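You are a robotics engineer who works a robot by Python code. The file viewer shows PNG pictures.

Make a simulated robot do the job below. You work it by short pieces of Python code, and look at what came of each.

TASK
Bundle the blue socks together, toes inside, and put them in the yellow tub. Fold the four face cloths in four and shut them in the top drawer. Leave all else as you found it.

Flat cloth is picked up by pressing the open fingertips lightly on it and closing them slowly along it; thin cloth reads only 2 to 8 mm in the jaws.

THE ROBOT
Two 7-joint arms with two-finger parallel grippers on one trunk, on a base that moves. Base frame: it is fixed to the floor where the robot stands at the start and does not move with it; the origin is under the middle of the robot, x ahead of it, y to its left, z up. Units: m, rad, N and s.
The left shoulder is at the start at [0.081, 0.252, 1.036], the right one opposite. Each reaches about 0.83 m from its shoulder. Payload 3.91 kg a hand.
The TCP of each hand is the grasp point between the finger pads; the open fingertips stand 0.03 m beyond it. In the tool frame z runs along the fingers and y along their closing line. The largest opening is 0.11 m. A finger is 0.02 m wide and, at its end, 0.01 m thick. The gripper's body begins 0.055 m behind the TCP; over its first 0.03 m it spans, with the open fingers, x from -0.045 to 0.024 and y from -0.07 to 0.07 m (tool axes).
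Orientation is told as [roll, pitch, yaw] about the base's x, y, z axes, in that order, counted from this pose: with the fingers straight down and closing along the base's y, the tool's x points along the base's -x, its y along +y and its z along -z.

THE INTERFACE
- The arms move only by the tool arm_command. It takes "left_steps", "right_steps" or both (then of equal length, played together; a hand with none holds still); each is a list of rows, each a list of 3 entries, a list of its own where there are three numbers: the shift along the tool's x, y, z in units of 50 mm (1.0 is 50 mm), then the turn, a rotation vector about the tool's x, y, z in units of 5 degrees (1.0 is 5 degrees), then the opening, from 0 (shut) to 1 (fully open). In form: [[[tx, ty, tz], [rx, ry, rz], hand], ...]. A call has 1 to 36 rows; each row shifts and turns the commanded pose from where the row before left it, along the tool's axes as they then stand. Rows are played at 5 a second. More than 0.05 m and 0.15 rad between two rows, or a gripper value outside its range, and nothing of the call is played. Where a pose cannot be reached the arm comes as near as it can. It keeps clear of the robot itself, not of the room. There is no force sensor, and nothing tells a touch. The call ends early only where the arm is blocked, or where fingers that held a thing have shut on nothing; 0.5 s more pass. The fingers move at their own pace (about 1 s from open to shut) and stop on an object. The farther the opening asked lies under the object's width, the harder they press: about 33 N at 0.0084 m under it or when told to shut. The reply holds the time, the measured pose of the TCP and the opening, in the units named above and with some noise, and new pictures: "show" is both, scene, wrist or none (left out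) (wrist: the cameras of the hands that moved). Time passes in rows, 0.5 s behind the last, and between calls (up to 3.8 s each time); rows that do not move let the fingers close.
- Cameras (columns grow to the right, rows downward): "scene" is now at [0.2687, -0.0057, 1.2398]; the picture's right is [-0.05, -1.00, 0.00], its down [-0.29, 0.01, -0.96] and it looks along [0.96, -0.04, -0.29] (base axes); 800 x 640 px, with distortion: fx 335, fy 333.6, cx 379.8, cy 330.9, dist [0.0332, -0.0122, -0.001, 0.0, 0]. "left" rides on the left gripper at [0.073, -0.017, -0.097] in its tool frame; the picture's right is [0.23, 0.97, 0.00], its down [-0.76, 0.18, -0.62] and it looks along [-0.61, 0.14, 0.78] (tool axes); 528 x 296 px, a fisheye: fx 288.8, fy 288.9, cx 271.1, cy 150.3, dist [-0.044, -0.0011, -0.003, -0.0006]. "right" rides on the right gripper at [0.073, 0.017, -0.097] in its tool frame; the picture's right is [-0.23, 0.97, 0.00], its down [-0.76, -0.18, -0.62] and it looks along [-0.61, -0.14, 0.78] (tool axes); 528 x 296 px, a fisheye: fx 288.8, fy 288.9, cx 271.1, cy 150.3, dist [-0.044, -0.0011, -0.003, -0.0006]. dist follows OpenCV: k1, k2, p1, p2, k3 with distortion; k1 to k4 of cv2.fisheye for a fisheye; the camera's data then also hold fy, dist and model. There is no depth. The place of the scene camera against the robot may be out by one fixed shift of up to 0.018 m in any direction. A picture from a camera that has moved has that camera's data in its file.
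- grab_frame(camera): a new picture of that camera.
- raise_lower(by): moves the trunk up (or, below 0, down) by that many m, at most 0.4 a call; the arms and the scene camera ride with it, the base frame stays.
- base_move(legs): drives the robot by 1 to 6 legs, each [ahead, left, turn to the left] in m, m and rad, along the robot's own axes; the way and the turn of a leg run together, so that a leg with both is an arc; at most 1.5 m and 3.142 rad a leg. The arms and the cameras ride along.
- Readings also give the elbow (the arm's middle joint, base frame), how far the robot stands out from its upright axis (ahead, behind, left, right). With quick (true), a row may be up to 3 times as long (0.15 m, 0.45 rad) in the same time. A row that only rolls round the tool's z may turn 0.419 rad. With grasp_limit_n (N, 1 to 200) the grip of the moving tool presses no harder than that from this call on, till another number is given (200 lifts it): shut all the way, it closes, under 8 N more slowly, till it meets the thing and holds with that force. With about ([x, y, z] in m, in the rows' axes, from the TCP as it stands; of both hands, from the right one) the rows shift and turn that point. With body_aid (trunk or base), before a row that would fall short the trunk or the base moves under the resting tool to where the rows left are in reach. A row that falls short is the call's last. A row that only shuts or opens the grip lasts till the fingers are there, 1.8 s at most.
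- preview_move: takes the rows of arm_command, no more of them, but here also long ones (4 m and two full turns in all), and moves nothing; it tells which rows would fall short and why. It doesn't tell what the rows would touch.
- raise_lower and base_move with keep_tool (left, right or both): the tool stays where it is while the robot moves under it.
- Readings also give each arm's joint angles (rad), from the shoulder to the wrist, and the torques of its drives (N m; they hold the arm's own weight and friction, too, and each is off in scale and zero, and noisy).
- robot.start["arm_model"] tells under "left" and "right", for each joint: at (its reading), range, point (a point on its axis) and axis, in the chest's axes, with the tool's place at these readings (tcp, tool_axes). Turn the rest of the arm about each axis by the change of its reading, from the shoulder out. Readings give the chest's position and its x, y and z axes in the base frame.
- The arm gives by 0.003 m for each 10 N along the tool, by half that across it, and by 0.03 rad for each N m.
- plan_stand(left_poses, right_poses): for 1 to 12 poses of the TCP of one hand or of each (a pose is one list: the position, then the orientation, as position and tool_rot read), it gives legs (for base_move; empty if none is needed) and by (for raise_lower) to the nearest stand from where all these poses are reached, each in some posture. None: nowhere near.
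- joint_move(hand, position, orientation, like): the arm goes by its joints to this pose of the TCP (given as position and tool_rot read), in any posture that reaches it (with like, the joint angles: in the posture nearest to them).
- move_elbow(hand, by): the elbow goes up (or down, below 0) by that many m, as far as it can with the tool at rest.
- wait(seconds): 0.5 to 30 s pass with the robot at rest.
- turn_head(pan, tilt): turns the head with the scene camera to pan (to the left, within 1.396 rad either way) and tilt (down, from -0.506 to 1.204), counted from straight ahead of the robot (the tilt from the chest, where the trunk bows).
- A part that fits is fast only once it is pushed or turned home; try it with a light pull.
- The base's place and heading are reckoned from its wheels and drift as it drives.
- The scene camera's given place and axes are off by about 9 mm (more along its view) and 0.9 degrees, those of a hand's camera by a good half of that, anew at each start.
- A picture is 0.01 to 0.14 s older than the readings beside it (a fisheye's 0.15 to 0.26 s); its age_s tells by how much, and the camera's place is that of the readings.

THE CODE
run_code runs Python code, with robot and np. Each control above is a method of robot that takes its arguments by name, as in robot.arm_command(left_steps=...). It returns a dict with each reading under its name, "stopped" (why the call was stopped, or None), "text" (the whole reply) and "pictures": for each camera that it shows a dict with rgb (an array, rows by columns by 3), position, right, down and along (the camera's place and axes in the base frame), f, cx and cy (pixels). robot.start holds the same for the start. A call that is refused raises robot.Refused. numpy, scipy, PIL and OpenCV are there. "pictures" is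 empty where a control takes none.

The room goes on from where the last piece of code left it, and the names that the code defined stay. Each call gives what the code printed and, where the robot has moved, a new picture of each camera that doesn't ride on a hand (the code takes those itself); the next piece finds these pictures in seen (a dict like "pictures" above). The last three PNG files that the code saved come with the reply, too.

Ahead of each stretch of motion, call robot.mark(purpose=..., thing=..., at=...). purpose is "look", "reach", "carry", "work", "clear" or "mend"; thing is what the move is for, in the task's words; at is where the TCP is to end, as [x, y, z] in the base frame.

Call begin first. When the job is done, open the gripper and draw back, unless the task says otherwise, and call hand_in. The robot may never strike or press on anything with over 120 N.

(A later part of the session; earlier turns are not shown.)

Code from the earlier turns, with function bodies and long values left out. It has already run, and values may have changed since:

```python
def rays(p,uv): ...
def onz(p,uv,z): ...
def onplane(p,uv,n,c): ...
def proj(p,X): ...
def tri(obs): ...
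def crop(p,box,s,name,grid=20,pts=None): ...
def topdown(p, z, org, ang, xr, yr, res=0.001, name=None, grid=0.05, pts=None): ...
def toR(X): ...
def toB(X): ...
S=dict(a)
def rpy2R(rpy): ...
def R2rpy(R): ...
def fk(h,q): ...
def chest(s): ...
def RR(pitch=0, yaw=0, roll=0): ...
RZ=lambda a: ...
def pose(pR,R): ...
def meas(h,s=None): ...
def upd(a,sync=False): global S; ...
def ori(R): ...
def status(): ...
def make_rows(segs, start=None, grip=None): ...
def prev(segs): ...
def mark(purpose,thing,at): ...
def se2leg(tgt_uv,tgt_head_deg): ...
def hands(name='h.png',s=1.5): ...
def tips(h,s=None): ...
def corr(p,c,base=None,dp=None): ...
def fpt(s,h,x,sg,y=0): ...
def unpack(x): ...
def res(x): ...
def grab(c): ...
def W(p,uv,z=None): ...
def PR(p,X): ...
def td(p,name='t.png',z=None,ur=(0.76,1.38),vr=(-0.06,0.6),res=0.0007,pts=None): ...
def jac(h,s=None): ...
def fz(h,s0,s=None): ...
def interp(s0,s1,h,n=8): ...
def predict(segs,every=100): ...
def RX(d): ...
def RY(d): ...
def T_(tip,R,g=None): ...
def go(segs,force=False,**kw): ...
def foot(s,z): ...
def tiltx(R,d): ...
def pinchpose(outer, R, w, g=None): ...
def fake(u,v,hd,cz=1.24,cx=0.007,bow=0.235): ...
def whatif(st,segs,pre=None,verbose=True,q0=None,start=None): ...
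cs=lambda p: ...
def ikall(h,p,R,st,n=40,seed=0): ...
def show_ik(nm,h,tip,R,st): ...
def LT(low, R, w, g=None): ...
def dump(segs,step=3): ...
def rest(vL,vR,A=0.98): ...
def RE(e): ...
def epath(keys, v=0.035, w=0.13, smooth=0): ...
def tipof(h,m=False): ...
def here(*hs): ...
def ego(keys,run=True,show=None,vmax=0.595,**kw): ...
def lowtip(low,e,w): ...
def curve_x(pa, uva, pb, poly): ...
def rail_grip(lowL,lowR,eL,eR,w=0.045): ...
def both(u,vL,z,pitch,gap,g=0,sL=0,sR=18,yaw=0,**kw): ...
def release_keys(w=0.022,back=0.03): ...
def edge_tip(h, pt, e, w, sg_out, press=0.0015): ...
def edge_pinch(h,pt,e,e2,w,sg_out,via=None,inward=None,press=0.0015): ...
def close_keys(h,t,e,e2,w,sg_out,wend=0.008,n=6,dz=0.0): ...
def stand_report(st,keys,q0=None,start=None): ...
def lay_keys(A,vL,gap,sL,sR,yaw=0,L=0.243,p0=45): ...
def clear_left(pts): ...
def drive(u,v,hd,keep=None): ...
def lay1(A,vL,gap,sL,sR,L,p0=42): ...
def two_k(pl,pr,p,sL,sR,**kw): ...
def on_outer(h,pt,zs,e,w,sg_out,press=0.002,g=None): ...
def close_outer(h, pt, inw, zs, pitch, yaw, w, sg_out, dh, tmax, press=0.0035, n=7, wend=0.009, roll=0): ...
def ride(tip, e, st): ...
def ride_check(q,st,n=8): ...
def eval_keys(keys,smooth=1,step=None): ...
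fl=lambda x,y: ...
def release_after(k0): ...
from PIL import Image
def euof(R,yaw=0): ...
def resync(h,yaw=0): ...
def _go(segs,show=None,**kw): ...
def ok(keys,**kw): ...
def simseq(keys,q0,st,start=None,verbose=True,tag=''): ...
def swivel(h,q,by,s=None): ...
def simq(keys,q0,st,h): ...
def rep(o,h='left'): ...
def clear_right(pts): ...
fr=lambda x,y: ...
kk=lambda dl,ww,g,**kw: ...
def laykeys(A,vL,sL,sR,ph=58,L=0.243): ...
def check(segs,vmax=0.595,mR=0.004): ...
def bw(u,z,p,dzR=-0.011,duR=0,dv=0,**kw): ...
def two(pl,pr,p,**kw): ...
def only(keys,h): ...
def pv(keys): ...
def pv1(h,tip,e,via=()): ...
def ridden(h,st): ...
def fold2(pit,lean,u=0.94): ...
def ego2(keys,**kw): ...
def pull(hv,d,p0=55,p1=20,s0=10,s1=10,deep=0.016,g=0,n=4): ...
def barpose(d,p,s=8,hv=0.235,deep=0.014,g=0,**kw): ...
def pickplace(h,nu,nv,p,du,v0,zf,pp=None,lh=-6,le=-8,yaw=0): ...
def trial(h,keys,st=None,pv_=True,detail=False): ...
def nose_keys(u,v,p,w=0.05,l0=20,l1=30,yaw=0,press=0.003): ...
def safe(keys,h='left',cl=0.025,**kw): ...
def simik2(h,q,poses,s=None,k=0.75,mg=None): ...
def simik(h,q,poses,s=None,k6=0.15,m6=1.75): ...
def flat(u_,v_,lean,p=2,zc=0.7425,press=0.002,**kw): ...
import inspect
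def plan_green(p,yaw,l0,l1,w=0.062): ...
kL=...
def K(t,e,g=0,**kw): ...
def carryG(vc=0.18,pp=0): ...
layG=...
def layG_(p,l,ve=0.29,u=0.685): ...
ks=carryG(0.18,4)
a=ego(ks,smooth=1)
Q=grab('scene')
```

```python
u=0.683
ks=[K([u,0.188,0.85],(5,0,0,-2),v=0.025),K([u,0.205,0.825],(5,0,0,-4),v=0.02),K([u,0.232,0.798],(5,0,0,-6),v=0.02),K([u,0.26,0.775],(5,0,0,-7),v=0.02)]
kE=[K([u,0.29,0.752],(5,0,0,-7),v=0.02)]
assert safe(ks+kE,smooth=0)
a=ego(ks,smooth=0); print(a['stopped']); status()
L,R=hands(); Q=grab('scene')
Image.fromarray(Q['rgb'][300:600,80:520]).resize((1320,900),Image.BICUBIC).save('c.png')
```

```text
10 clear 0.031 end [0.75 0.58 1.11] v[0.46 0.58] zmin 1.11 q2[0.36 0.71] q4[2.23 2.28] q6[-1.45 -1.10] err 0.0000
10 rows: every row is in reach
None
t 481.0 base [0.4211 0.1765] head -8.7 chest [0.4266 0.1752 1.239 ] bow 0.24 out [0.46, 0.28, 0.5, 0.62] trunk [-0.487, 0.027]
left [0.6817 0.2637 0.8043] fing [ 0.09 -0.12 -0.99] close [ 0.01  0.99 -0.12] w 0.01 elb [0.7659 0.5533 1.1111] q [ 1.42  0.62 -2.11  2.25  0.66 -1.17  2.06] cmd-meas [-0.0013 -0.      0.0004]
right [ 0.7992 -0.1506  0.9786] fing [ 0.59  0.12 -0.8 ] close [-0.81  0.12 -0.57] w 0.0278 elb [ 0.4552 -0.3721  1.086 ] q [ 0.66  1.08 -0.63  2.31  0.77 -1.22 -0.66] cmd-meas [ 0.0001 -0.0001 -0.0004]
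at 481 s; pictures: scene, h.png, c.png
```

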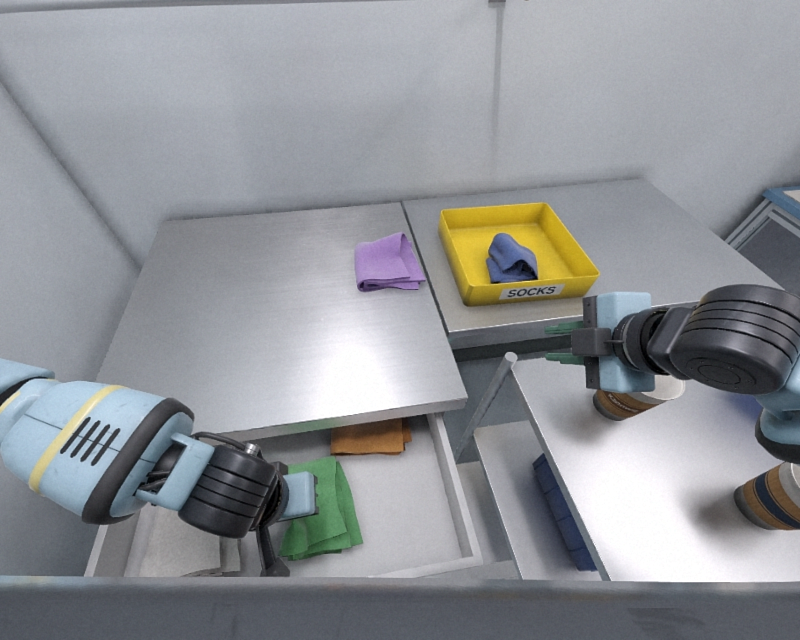

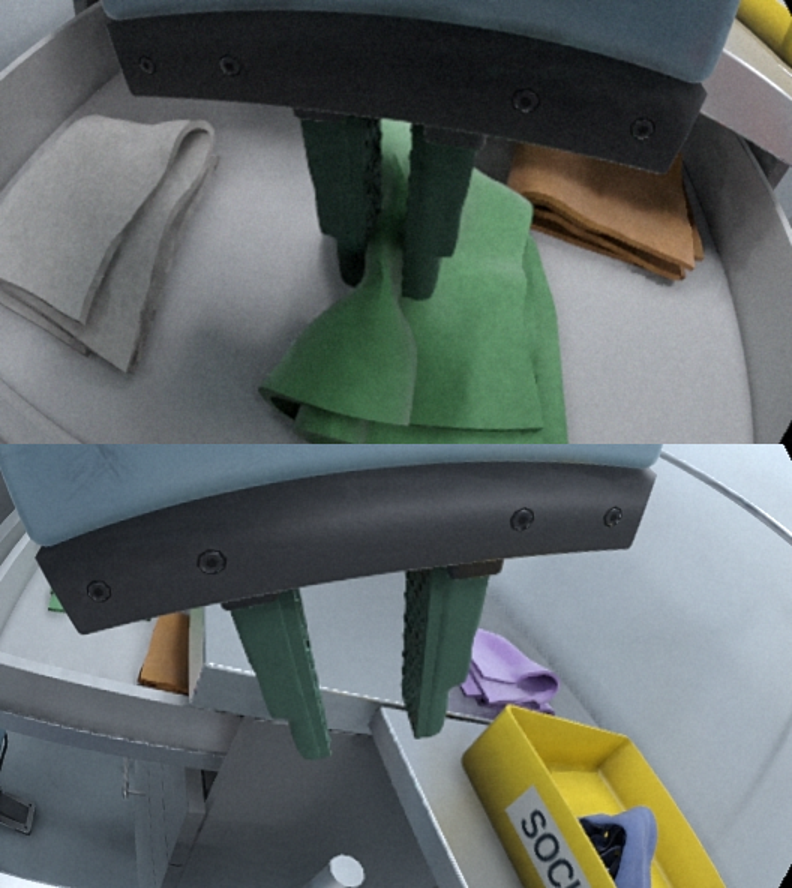

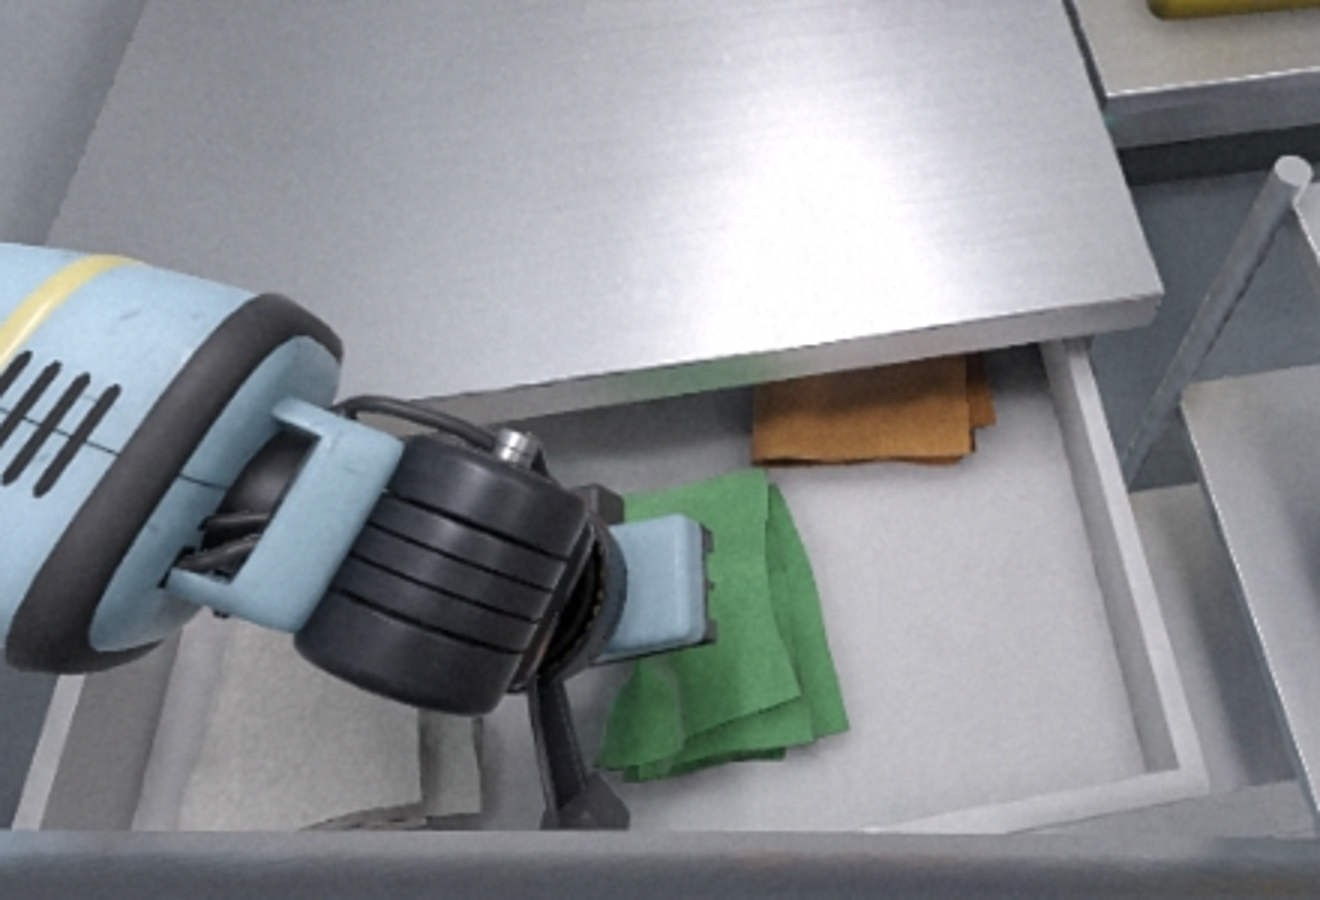

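```python
td(Q,'t.png',z=0.735,ur=(0.55,0.85),vr=(-0.02,0.56),res=0.0006)
Image.fromarray(L['rgb'][::-1,::-1]).resize((1320,740),Image.BICUBIC).save('h.png')
```

```text
at 481 s; pictures: t.png, h.png
```

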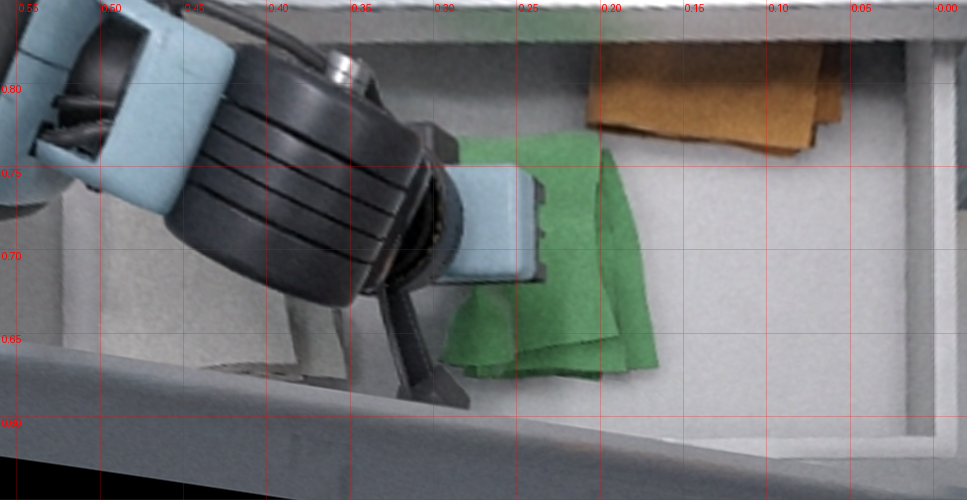

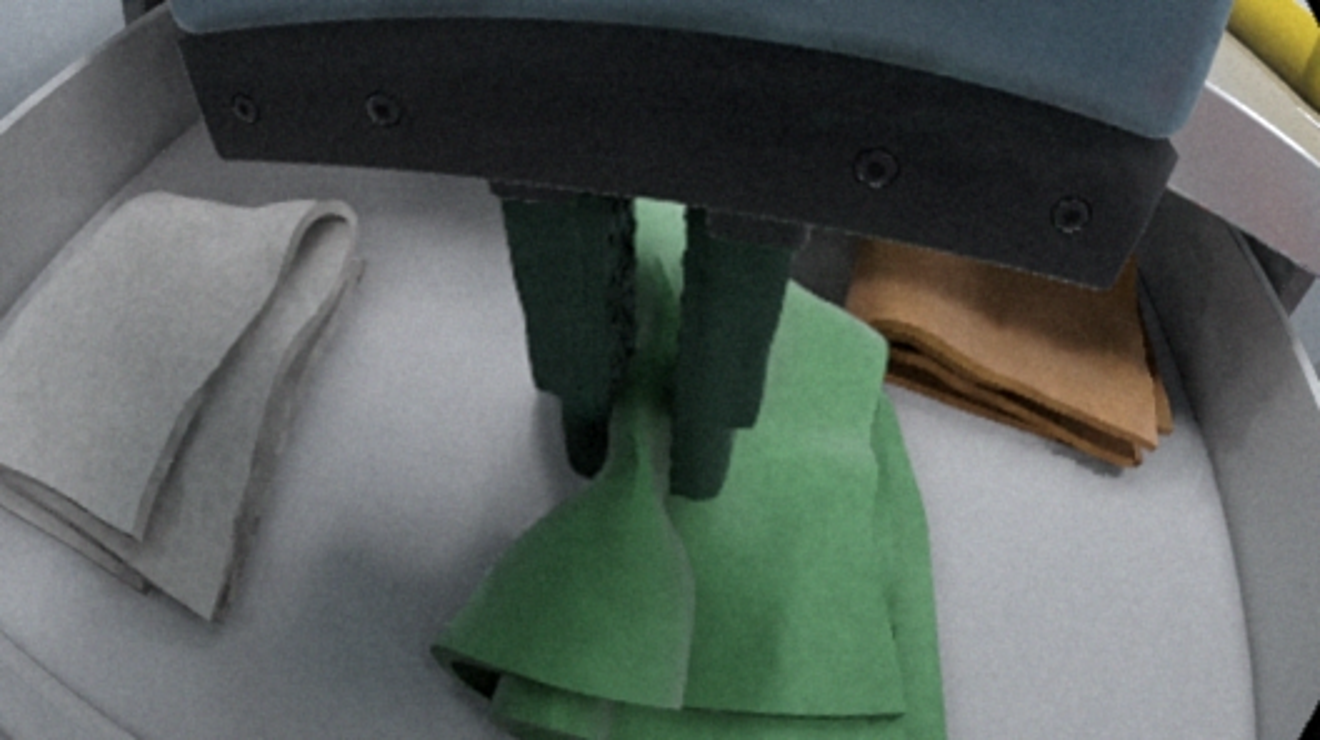

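```python
kE=[K([u,0.285,0.757],(6,0,0,-6),v=0.02),K([u,0.298,0.75],(6,0,0,-5),v=0.02)]
kR=[K([u,0.303,0.751],(6,0,0,-4),0.2),K([u,0.308,0.753],(6,0,0,-3),0.34),K([u,0.308,0.754],(6,0,0,-3),0.34),K([u,0.306,0.78],(6,0,0,-2),0.34,v=0.02),K([u+0.005,0.285,0.83],(6,0,0,0),0.38)]
assert safe(kE+kR,smooth=0)
a=ego(kE,smooth=0); print(a['stopped'])
if not a['stopped']:
    mark('clear','green face cloth',[u,0.285,0.86])
    a=ego(kR,smooth=0); print(a['stopped'])
status()
L,R=hands(); Q=grab('scene')
td(L,'t.png',z=0.735,ur=(0.55,0.85),vr=(-0.02,0.56),res=0.0006)
```

```text
10 clear 0.028 end [0.77 0.56 1.14] v[0.56 0.58] zmin 1.11 q2[0.65 0.72] q4[2.23 2.39] q6[-1.39 -1.14] err 0.0000
10 rows: every row is in reach
None
None
t 484.1 base [0.4211 0.1765] head -8.7 chest [0.4263 0.1752 1.2391] bow 0.24 out [0.46, 0.28, 0.5, 0.62] trunk [-0.487, 0.027]
left [0.6861 0.285  0.86  ] fing [ 0.11 -0.   -0.99] close [0. 1. 0.] w 0.0408 elb [0.7778 0.5553 1.1471] q [ 1.55  0.64 -2.08  2.38  0.83 -1.35  2.06] cmd-meas [-0.0012 -0.     -0.0002]
right [ 0.7991 -0.1507  0.9783] fing [ 0.59  0.12 -0.8 ] close [-0.81  0.12 -0.57] w 0.0278 elb [ 0.4552 -0.3721  1.086 ] q [ 0.66  1.08 -0.63  2.31  0.77 -1.22 -0.66] cmd-meas [ 0.0002 -0.     -0.0001]
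at 484 s; pictures: scene, h.png, t.png
```

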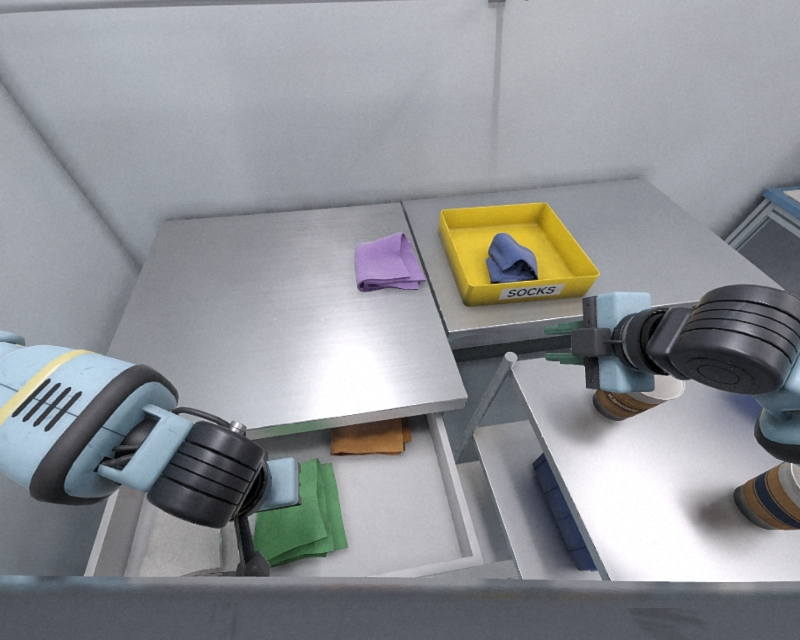

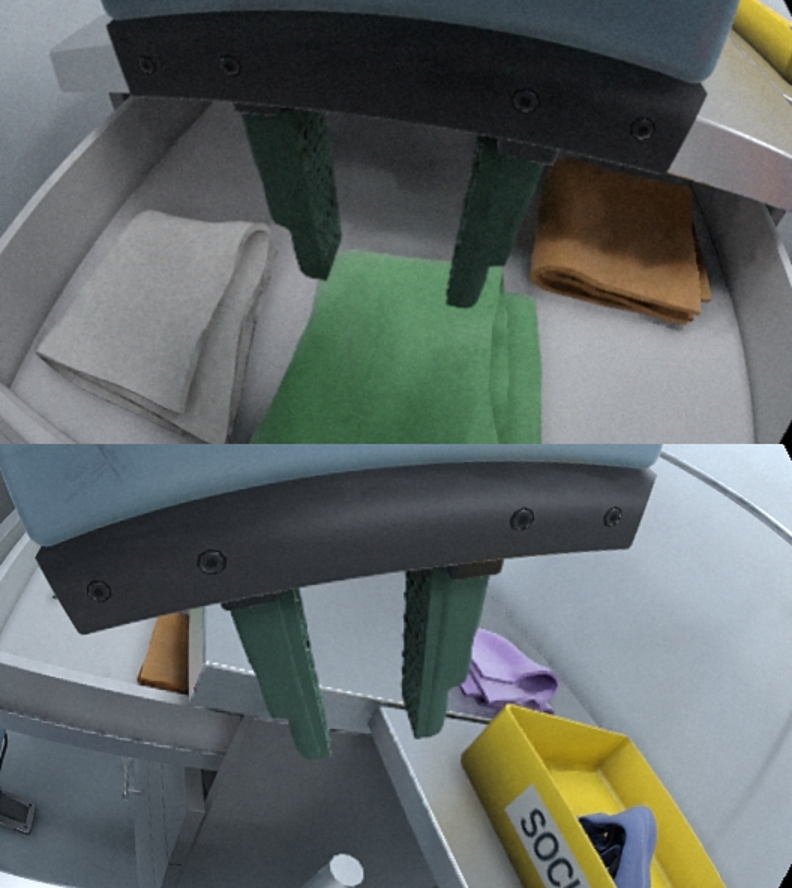

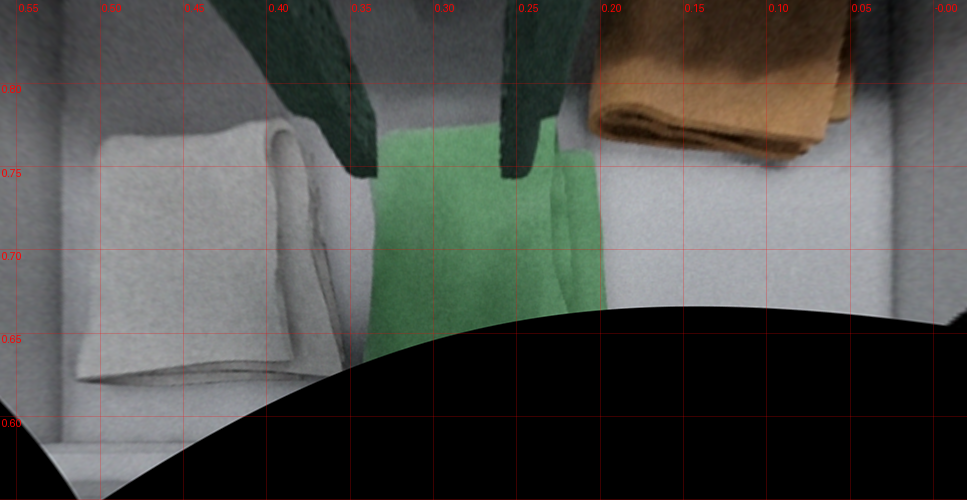

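```python
def plan_purple(p,yaw=-3,l0=16.5,l1=34,w=0.062,uu=1.112,vv=0.121):
    k0,ck=nose_keys(uu,vv,p,w=w,l0=l0,l1=l1,yaw=yaw)
    t0=np.array(k0['left'][0]); e0=k0['left'][1]; g0=k0['left'][2]
    kU=[K([0.725,0.23,0.905],(4,0,0,0),0.42),K([0.84,0.17,0.955],(7,0,0,-4),0.48),K([1.0,0.115,0.96],(p*0.7,yaw*0.7,0,-l0*0.7),0.53),dict(left=(t0+np.array([-0.012,0,0.052]),e0,g0))]
    return kU,k0,ck
for p in(18,22,26):
    kU,k0,ck=plan_purple(p); sg=ego(kU+[k0]+ck,run=False,smooth=0); rows,traj=make_rows(sg); o=simik('left',S['left_joint angles'],traj['left'][1:]); print(p,rep(o,'left'))
```

```text
18 clear 0.055 end [0.79 0.34 1.13] v[0.32 0.54] zmin 1.13 q2[-0.06 0.60] q4[0.44 2.37] q6[-1.39 -0.85] err 0.0002
22 clear 0.055 end [0.8  0.37 1.13] v[0.35 0.54] zmin 1.13 q2[0.03 0.60] q4[0.63 2.37] q6[-1.39 -0.75] err 0.0001
26 clear 0.055 end [0.8  0.39 1.12] v[0.37 0.54] zmin 1.12 q2[0.09 0.60] q4[0.75 2.37] q6[-1.39 -0.66] err 0.0001
at 484 s; pictures: none, as the robot has not moved
```

```python
kU,k0,ck=plan_purple(26)
assert safe(kU,smooth=2)
mark('reach','purple face cloth',np.array(k0['left'][0])+[-0.012,0,0.027])
a=ego(kU,smooth=2); print(a['stopped']); status()
L,R=hands(); Q=grab('scene')
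td(L,'t.png',z=0.885,ur=(0.98,1.28),vr=(-0.08,0.22),res=0.0004)
```

```text
15 clear 0.055 end [0.81 0.4  1.18] v[0.40 0.54] zmin 1.16 q2[0.17 0.60] q4[0.99 2.37] q6[-1.38 -0.89] err 0.0001
15 rows: every row is in reach
None
t 487.6 base [0.4212 0.1765] head -8.7 chest [0.4263 0.175  1.2394] bow 0.24 out [0.69, 0.28, 0.35, 0.62] trunk [-0.487, 0.027]
left [1.0838 0.1053 0.9625] fing [ 0.4  -0.31 -0.86] close [ 0.17  0.95 -0.26] w 0.0607 elb [0.8132 0.3971 1.1851] q [ 1.67  0.17 -1.68  0.98  1.32 -0.89  0.95] cmd-meas [-0.0013 -0.0007 -0.0013]
right [ 0.7993 -0.1507  0.9782] fing [ 0.59  0.12 -0.8 ] close [-0.81  0.12 -0.57] w 0.0278 elb [ 0.4552 -0.3721  1.086 ] q [ 0.66  1.08 -0.63  2.31  0.77 -1.22 -0.66] cmd-meas [0. 0. 0.]
at 488 s; pictures: scene, h.png, t.png
```

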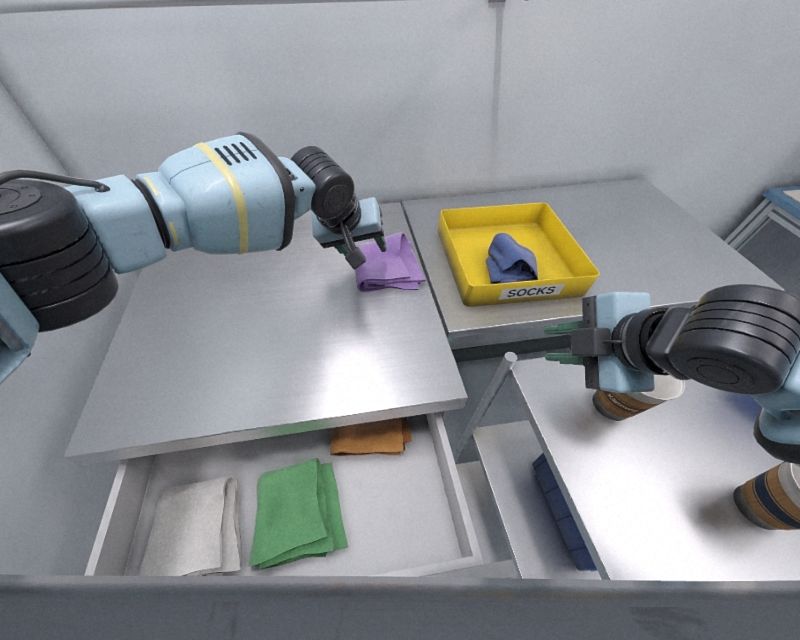

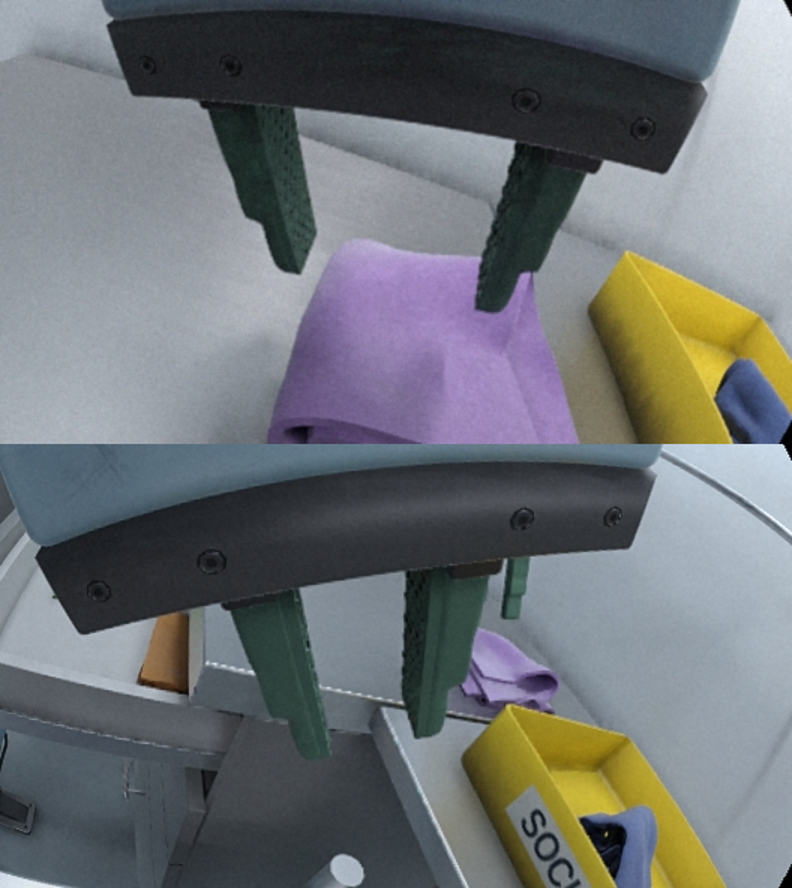

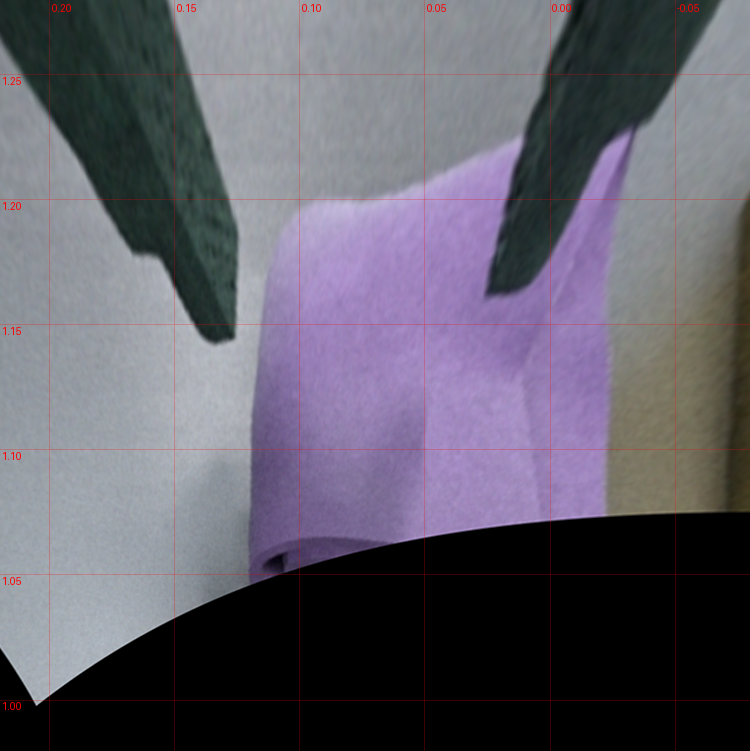

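```python
k0,ck=nose_keys(1.113,0.123,25,w=0.062,l0=16.5,l1=33,yaw=4)
print(k0, RE(k0['left'][1])[:,1], RE(ck[-1]['left'][1])[:,1])
ks=[dict(k0,v=0.02)]+ck
assert safe(ks,smooth=0)
a=ego(ks,smooth=0); print(a['stopped']); status()
L,R=hands()
```

```text
{'left': (array([1.1114, 0.0971, 0.8833]), (25, 4, 0, -16.5), 0.5636363636363636)} [ 0.0529  0.9649 -0.2574] [ 0.1711  0.8527 -0.4936]
13 clear 0.059 end [0.8  0.38 1.13] v[0.36 0.39] zmin 1.13 q2[0.05 0.14] q4[0.74 0.92] q6[-0.87 -0.64] err 0.0001
13 rows: every row is in reach
None
t 491.0 base [0.4211 0.1765] head -8.7 chest [0.4258 0.1751 1.2394] bow 0.24 out [0.71, 0.28, 0.34, 0.62] trunk [-0.487, 0.027]
left [1.1004 0.0898 0.9119] fing [ 0.4  -0.53 -0.75] close [ 0.18  0.85 -0.5 ] w 0.0092 elb [0.7982 0.3855 1.128 ] q [ 1.48  0.13 -1.5   0.77  1.45 -0.64  0.67] cmd-meas [-0.001  -0.0002 -0.0017]
right [ 0.7989 -0.1507  0.9784] fing [ 0.59  0.12 -0.8 ] close [-0.81  0.12 -0.57] w 0.0278 elb [ 0.4552 -0.3721  1.086 ] q [ 0.66  1.08 -0.63  2.31  0.77 -1.22 -0.66] cmd-meas [ 0.0004  0.     -0.0002]
at 491 s; pictures: scene, h.png
```

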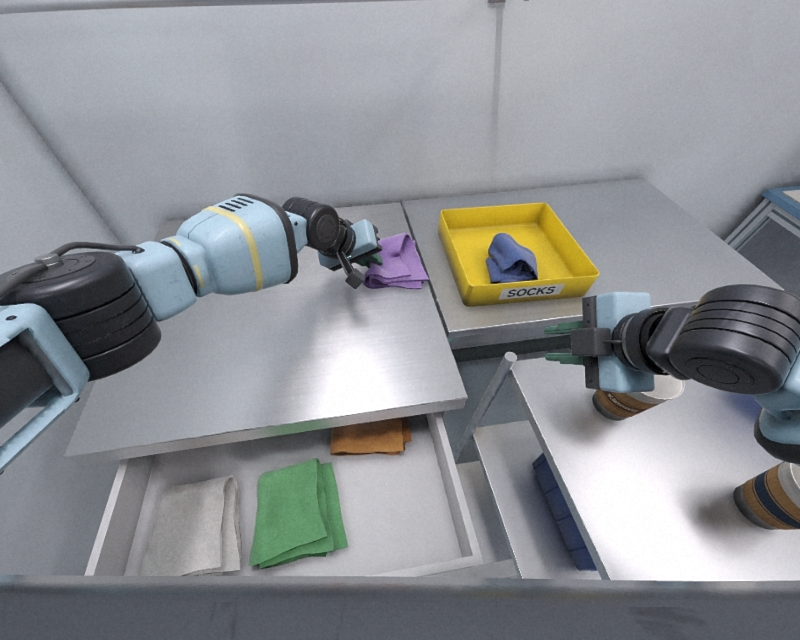

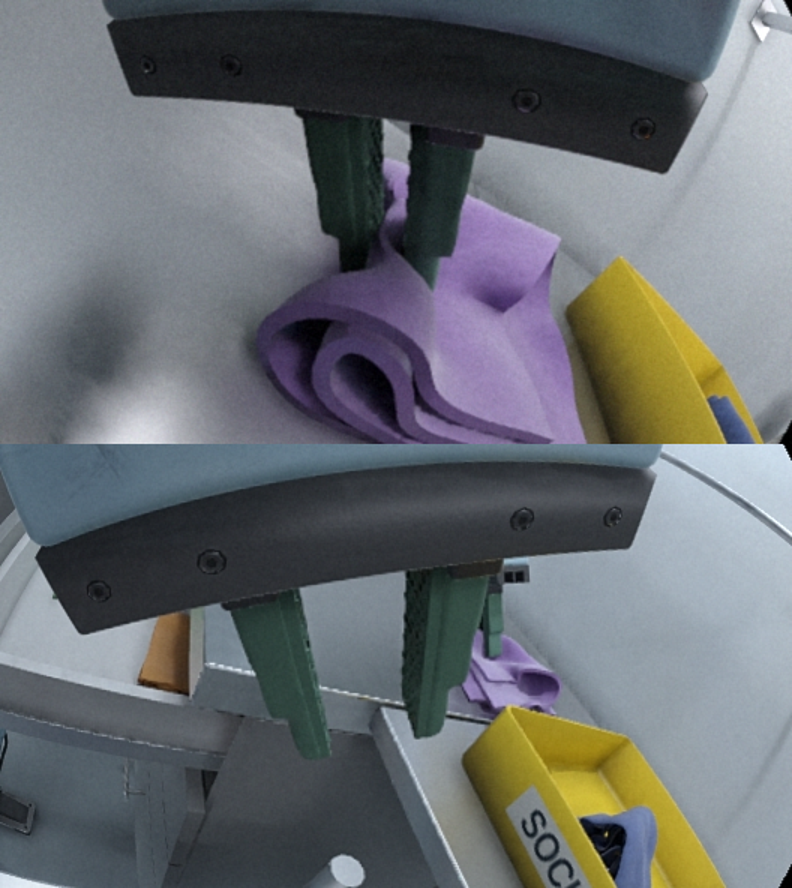

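```python
te=np.array(ck[-1]['left'][0]); print(te)
kL=[K(te+[-0.002,-0.002,0.035],(25,3,0,-27),v=0.02),K(te+[-0.008,-0.008,0.07],(24,2,0,-19),v=0.022)]
kC=[K([1.08,0.062,1.0],(22,1,0,-11),v=0.025),K([1.02,0.07,1.02],(19,0,0,-5)),K([0.88,0.085,1.02],(14,0,0,-2)),K([0.76,0.085,1.018],(8,0,0,-2)),K([0.70,0.08,0.985],(8,0,0,-3)),K([0.685,0.066,0.91],(12,0,0,-6))]
layP=[K([0.683,0.054,0.862],(14,0,0,-10),v=0.025),K([0.682,0.068,0.83],(15,0,0,-15),v=0.02),K([0.681,0.092,0.80],(15,0,0,-20),v=0.02),K([0.68,0.12,0.773],(15,0,0,-24),v=0.02),K([0.68,0.145,0.75],(15,0,0,-26),v=0.02)]
print(safe(kL+kC+layP,smooth=1))
assert safe(kL,smooth=0)
mark('carry','purple face cloth',[0.675,0.158,0.777])
a=ego(kL,smooth=0); print(a['stopped']); status()
L,R=hands(); Q=grab('scene')
Image.fromarray(Q['rgb'][170:330,280:480]).resize((1000,800),Image.BICUBIC).save('c.png')
```

```text
[1.1111 0.074  0.8874]
32 clear 0.059 end [0.77 0.48 1.08] v[0.34 0.48] zmin 1.08 q2[-0.02 0.37] q4[0.81 2.10] q6[-1.52 -0.71] err 0.0001
32 rows: every row is in reach
True
4 clear 0.059 end [0.81 0.36 1.19] v[0.36 0.38] zmin 1.14 q2[0.06 0.13] q4[0.81 0.84] q6[-0.94 -0.71] err 0.0001
4 rows: every row is in reach
None
t 492.3 base [0.4211 0.1764] head -8.7 chest [0.4263 0.1751 1.2392] bow 0.24 out [0.7, 0.28, 0.32, 0.62] trunk [-0.487, 0.027]
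left [1.092  0.0768 0.984 ] fing [ 0.4  -0.31 -0.86] close [ 0.1   0.95 -0.3 ] w 0.009 elb [0.8102 0.3611 1.1919] q [ 1.69  0.06 -1.64  0.83  1.37 -0.92  0.96] cmd-meas [-0.0008 -0.0014 -0.0007]
right [ 0.7991 -0.1507  0.9783] fing [ 0.59  0.12 -0.8 ] close [-0.81  0.12 -0.57] w 0.0278 elb [ 0.4552 -0.3721  1.086 ] q [ 0.66  1.08 -0.63  2.31  0.77 -1.22 -0.66] cmd-meas [ 0.0002  0.0001 -0.0001]
at 493 s; pictures: scene, h.png, c.png
```

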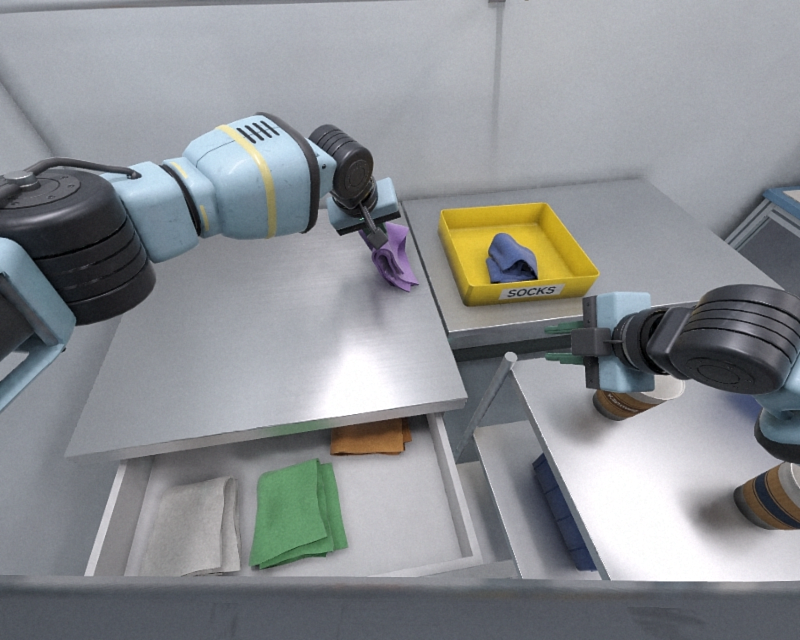

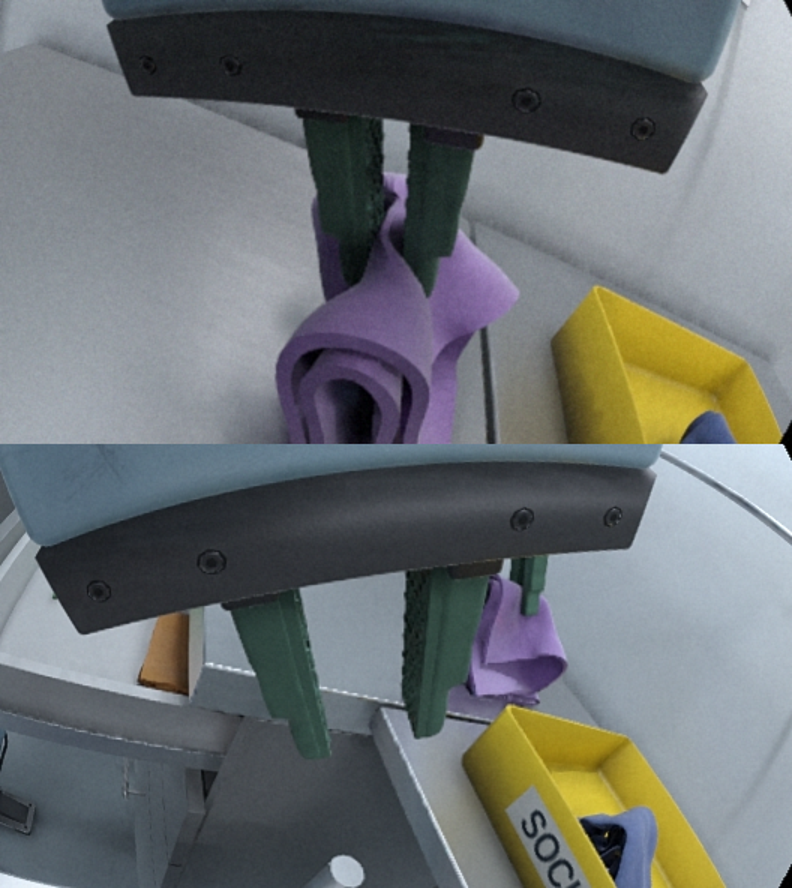

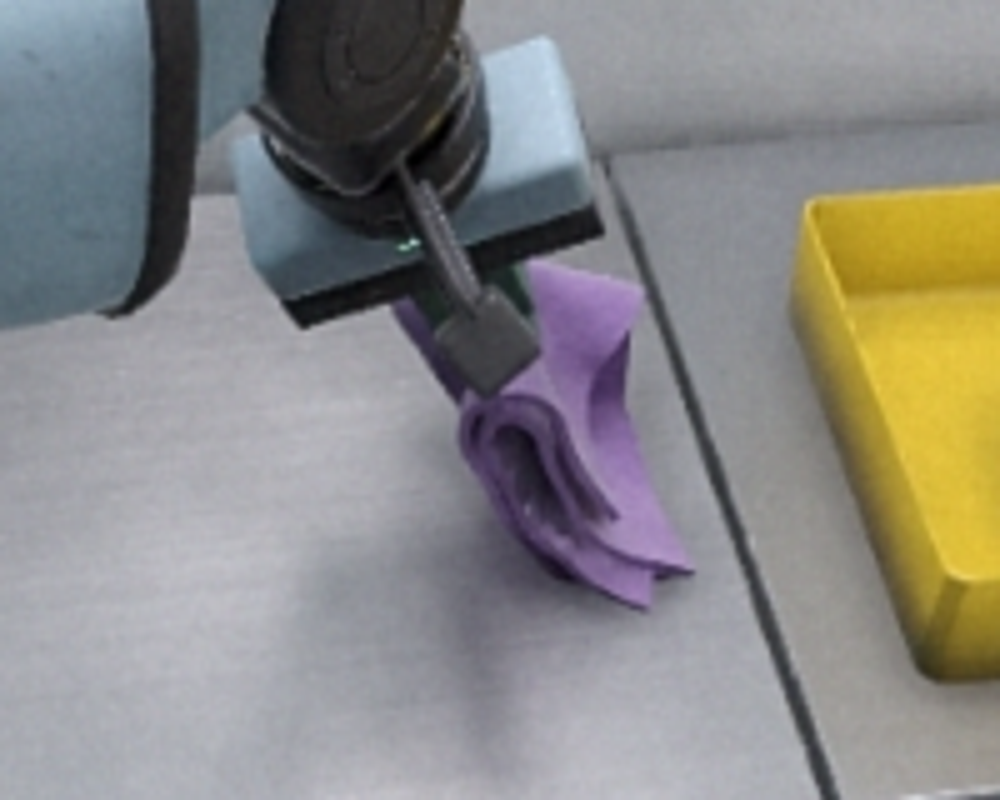

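```python
assert safe(kC,smooth=1)
a=ego(kC,smooth=1); print(a['stopped']); status()
L,R=hands(); Q=grab('scene')
Image.fromarray(Q['rgb'][330:600,220:560]).resize((1190,945),Image.BICUBIC).save('c.png')
```

```text
18 clear 0.059 end [0.81 0.34 1.2 ] v[0.34 0.40] zmin 1.20 q2[-0.02 0.18] q4[0.86 2.07] q6[-1.48 -1.02] err 0.0000
18 rows: every row is in reach
None
t 497.0 base [0.4211 0.1764] head -8.7 chest [0.4265 0.1749 1.2389] bow 0.24 out [0.46, 0.28, 0.31, 0.62] trunk [-0.487, 0.027]
left [0.6799 0.0687 0.9391] fing [ 0.21 -0.11 -0.97] close [ 0.02  0.99 -0.1 ] w 0.009 elb [0.8058 0.3373 1.203 ] q [ 1.74 -0.02 -1.88  2.05  1.13 -1.39  2.3 ] cmd-meas [-0.0011  0.0004  0.0001]
right [ 0.7992 -0.1507  0.9787] fing [ 0.59  0.12 -0.8 ] close [-0.81  0.12 -0.57] w 0.0278 elb [ 0.4554 -0.3732  1.0861] q [ 0.66  1.08 -0.63  2.31  0.77 -1.22 -0.66] cmd-meas [ 0.0001  0.     -0.0005]
at 498 s; pictures: scene, h.png, c.png
```

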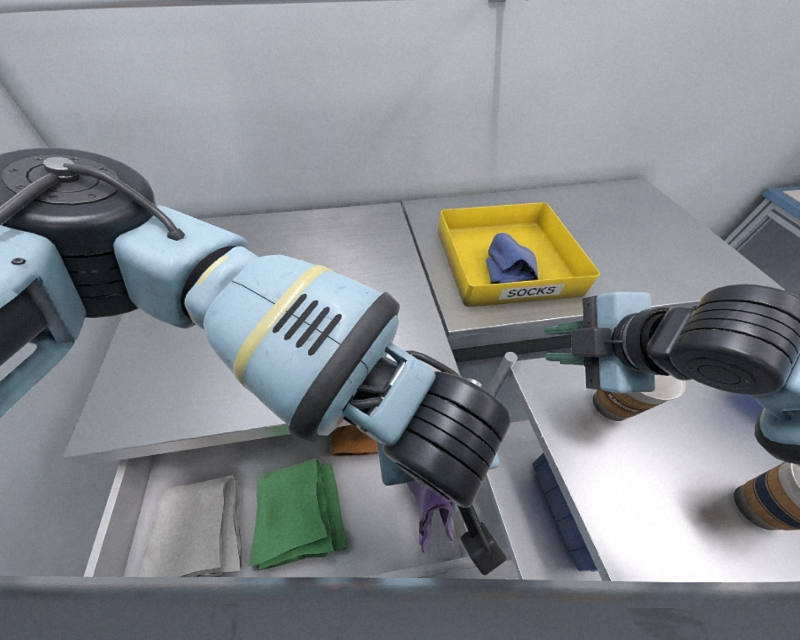

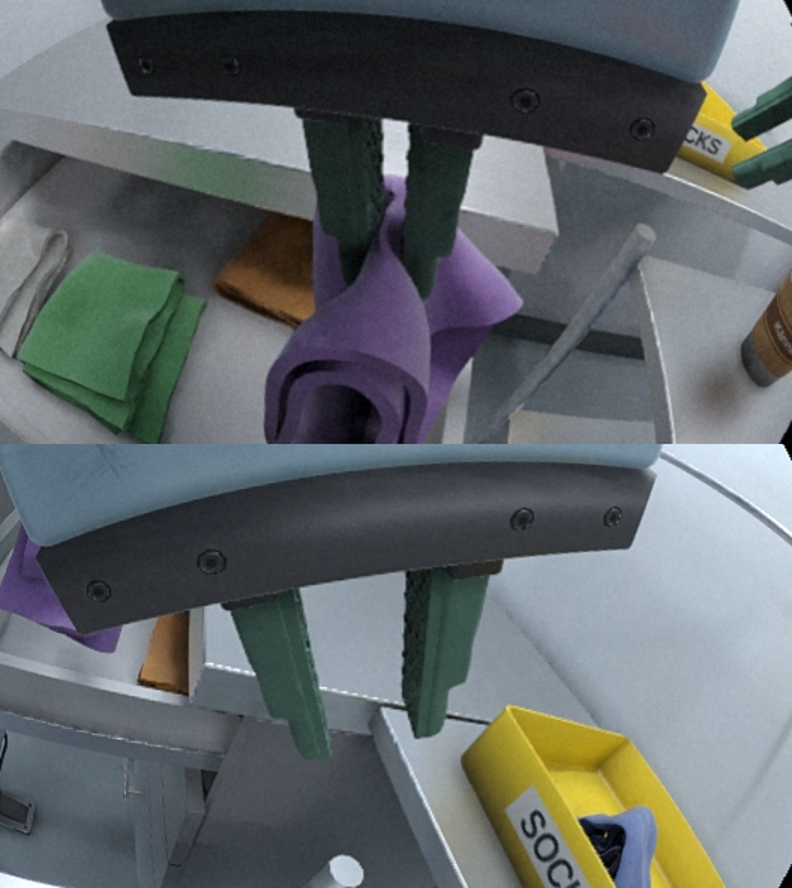

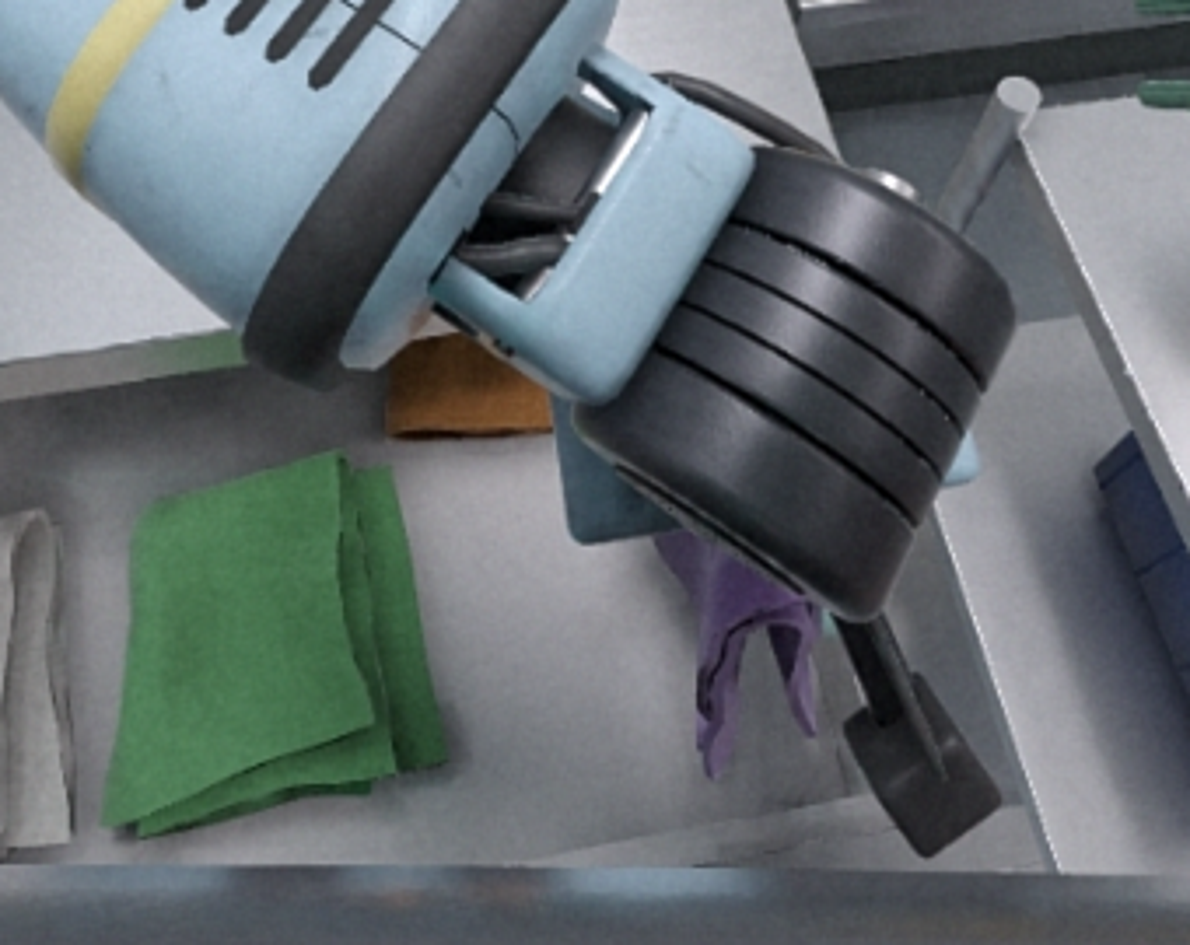

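```python
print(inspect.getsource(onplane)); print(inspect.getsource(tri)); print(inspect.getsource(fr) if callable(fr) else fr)
Image.fromarray(R['rgb'][::-1,::-1][20:200,0:180]).resize((900,900),Image.BICUBIC).save('c.png')
```

```text
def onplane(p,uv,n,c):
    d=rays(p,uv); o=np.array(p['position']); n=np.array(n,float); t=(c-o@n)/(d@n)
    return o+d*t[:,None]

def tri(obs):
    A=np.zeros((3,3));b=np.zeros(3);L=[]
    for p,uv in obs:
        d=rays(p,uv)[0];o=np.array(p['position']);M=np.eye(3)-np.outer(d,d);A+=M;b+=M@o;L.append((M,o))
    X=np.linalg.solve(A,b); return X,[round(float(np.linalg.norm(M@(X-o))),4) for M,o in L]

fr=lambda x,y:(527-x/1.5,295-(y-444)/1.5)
at 498 s; pictures: c.png
```

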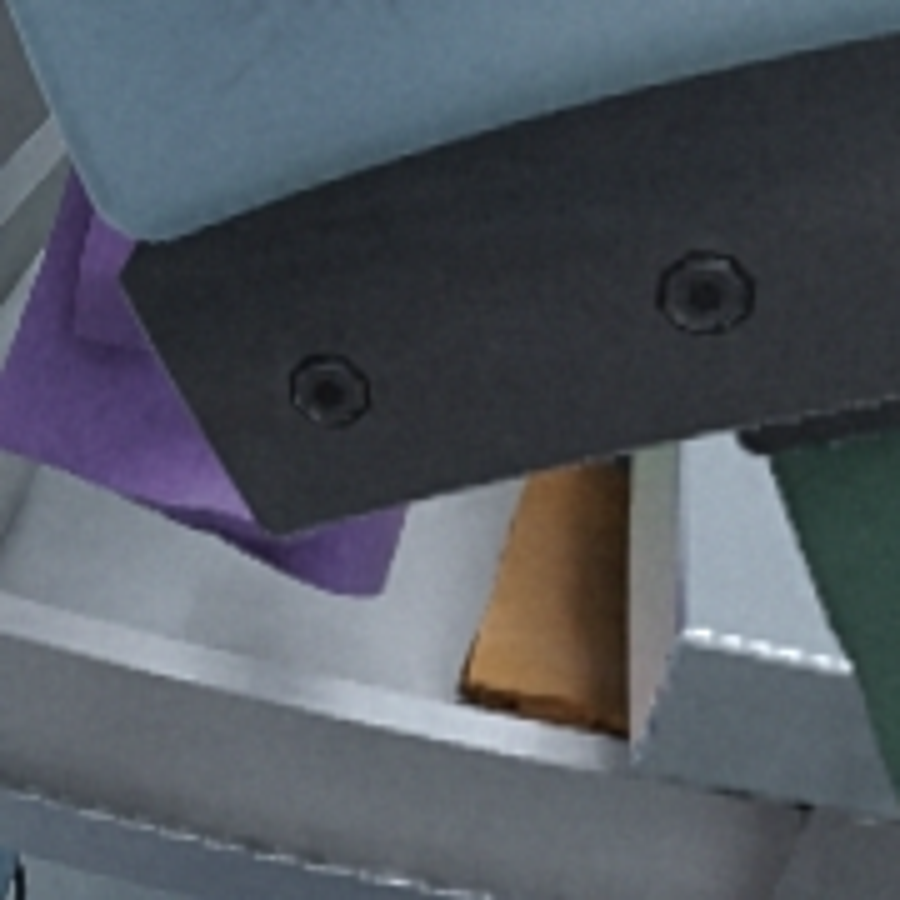

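```python
c5=lambda x,y:(527-x/5,295-(y/5+20))
for vv in(0.05,0.075):
    print(vv,onplane(R,[c5(0,447),c5(380,596),c5(78,340)],[0,1,0],vv).round(3).tolist())
print(tri([(Q,[(220+712/3.5,330+775/3.5)]),(R,[c5(-8,445)])]))
print(tri([(Q,[(220+812/3.5,330+735/3.5)]),(R,[c5(78,340)])]))
```

```text
0.05 [[0.591, 0.05, 0.655], [0.797, 0.05, 0.572], [0.626, 0.05, 0.707]]
0.075 [[0.59, 0.075, 0.636], [0.806, 0.075, 0.549], [0.626, 0.075, 0.691]]
(array([ 0.5944, -0.1248,  0.7864]), [0.0009, 0.0009])
(array([ 0.6026, -0.1579,  0.8414]), [0.0172, 0.0172])
at 498 s; pictures: none, as the robot has not moved
```

```python
nv=toB([0,1,0])
for vv in(0.05,0.075):
    print(vv,[toR(x).round(3).tolist() for x in onplane(R,[c5(0,447),c5(380,596),c5(78,340)],nv,vv)])
print(toR(tri([(Q,[(220+712/3.5,330+775/3.5)]),(R,[c5(-8,445)])])[0]))
```

```text
0.05 [[0.618, 0.05, 0.81], [0.733, 0.05, 0.795], [0.639, 0.05, 0.846]]
0.075 [[0.608, 0.075, 0.79], [0.733, 0.075, 0.774], [0.631, 0.075, 0.829]]
[0.6022 0.0794 0.7864]
at 498 s; pictures: none, as the robot has not moved
```

```python
u=0.689
layP=[K([u,0.053,0.862],(15,0,0,-11),v=0.025),K([u,0.066,0.832],(16,0,0,-16),v=0.02),K([u,0.09,0.802],(16,0,0,-21),v=0.02),K([u-0.001,0.116,0.776],(16,0,0,-25),v=0.02)]
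assert safe(layP+[K([u-0.002,0.145,0.75],(16,0,0,-27),v=0.02)],smooth=0)
a=ego(layP,smooth=0); print(a['stopped']); status()
L,R=hands(); Q=grab('scene')
td(Q,'t.png',z=0.735,ur=(0.55,0.85),vr=(-0.02,0.36),res=0.0004)
```

```text
10 clear 0.059 end [0.78 0.48 1.08] v[0.33 0.48] zmin 1.08 q2[-0.03 0.38] q4[2.01 2.10] q6[-1.35 -0.99] err 0.0000
10 rows: every row is in reach
None
t 500.1 base [0.4212 0.1766] head -8.7 chest [0.4263 0.1751 1.2393] bow 0.24 out [0.46, 0.28, 0.39, 0.62] trunk [-0.487, 0.027]
left [0.6818 0.1293 0.8018] fing [ 0.25 -0.42 -0.87] close [ 0.12  0.91 -0.41] w 0.009 elb [0.787  0.4453 1.0961] q [ 1.42  0.28 -2.19  2.1   0.29 -1.07  2.4 ] cmd-meas [-0.0013 -0.0006  0.0003]
right [ 0.7992 -0.1507  0.9784] fing [ 0.59  0.12 -0.8 ] close [-0.81  0.12 -0.57] w 0.0278 elb [ 0.4551 -0.372   1.086 ] q [ 0.66  1.08 -0.63  2.31  0.77 -1.22 -0.66] cmd-meas [ 0.0001  0.     -0.0002]
at 500 s; pictures: scene, h.png, t.png
```

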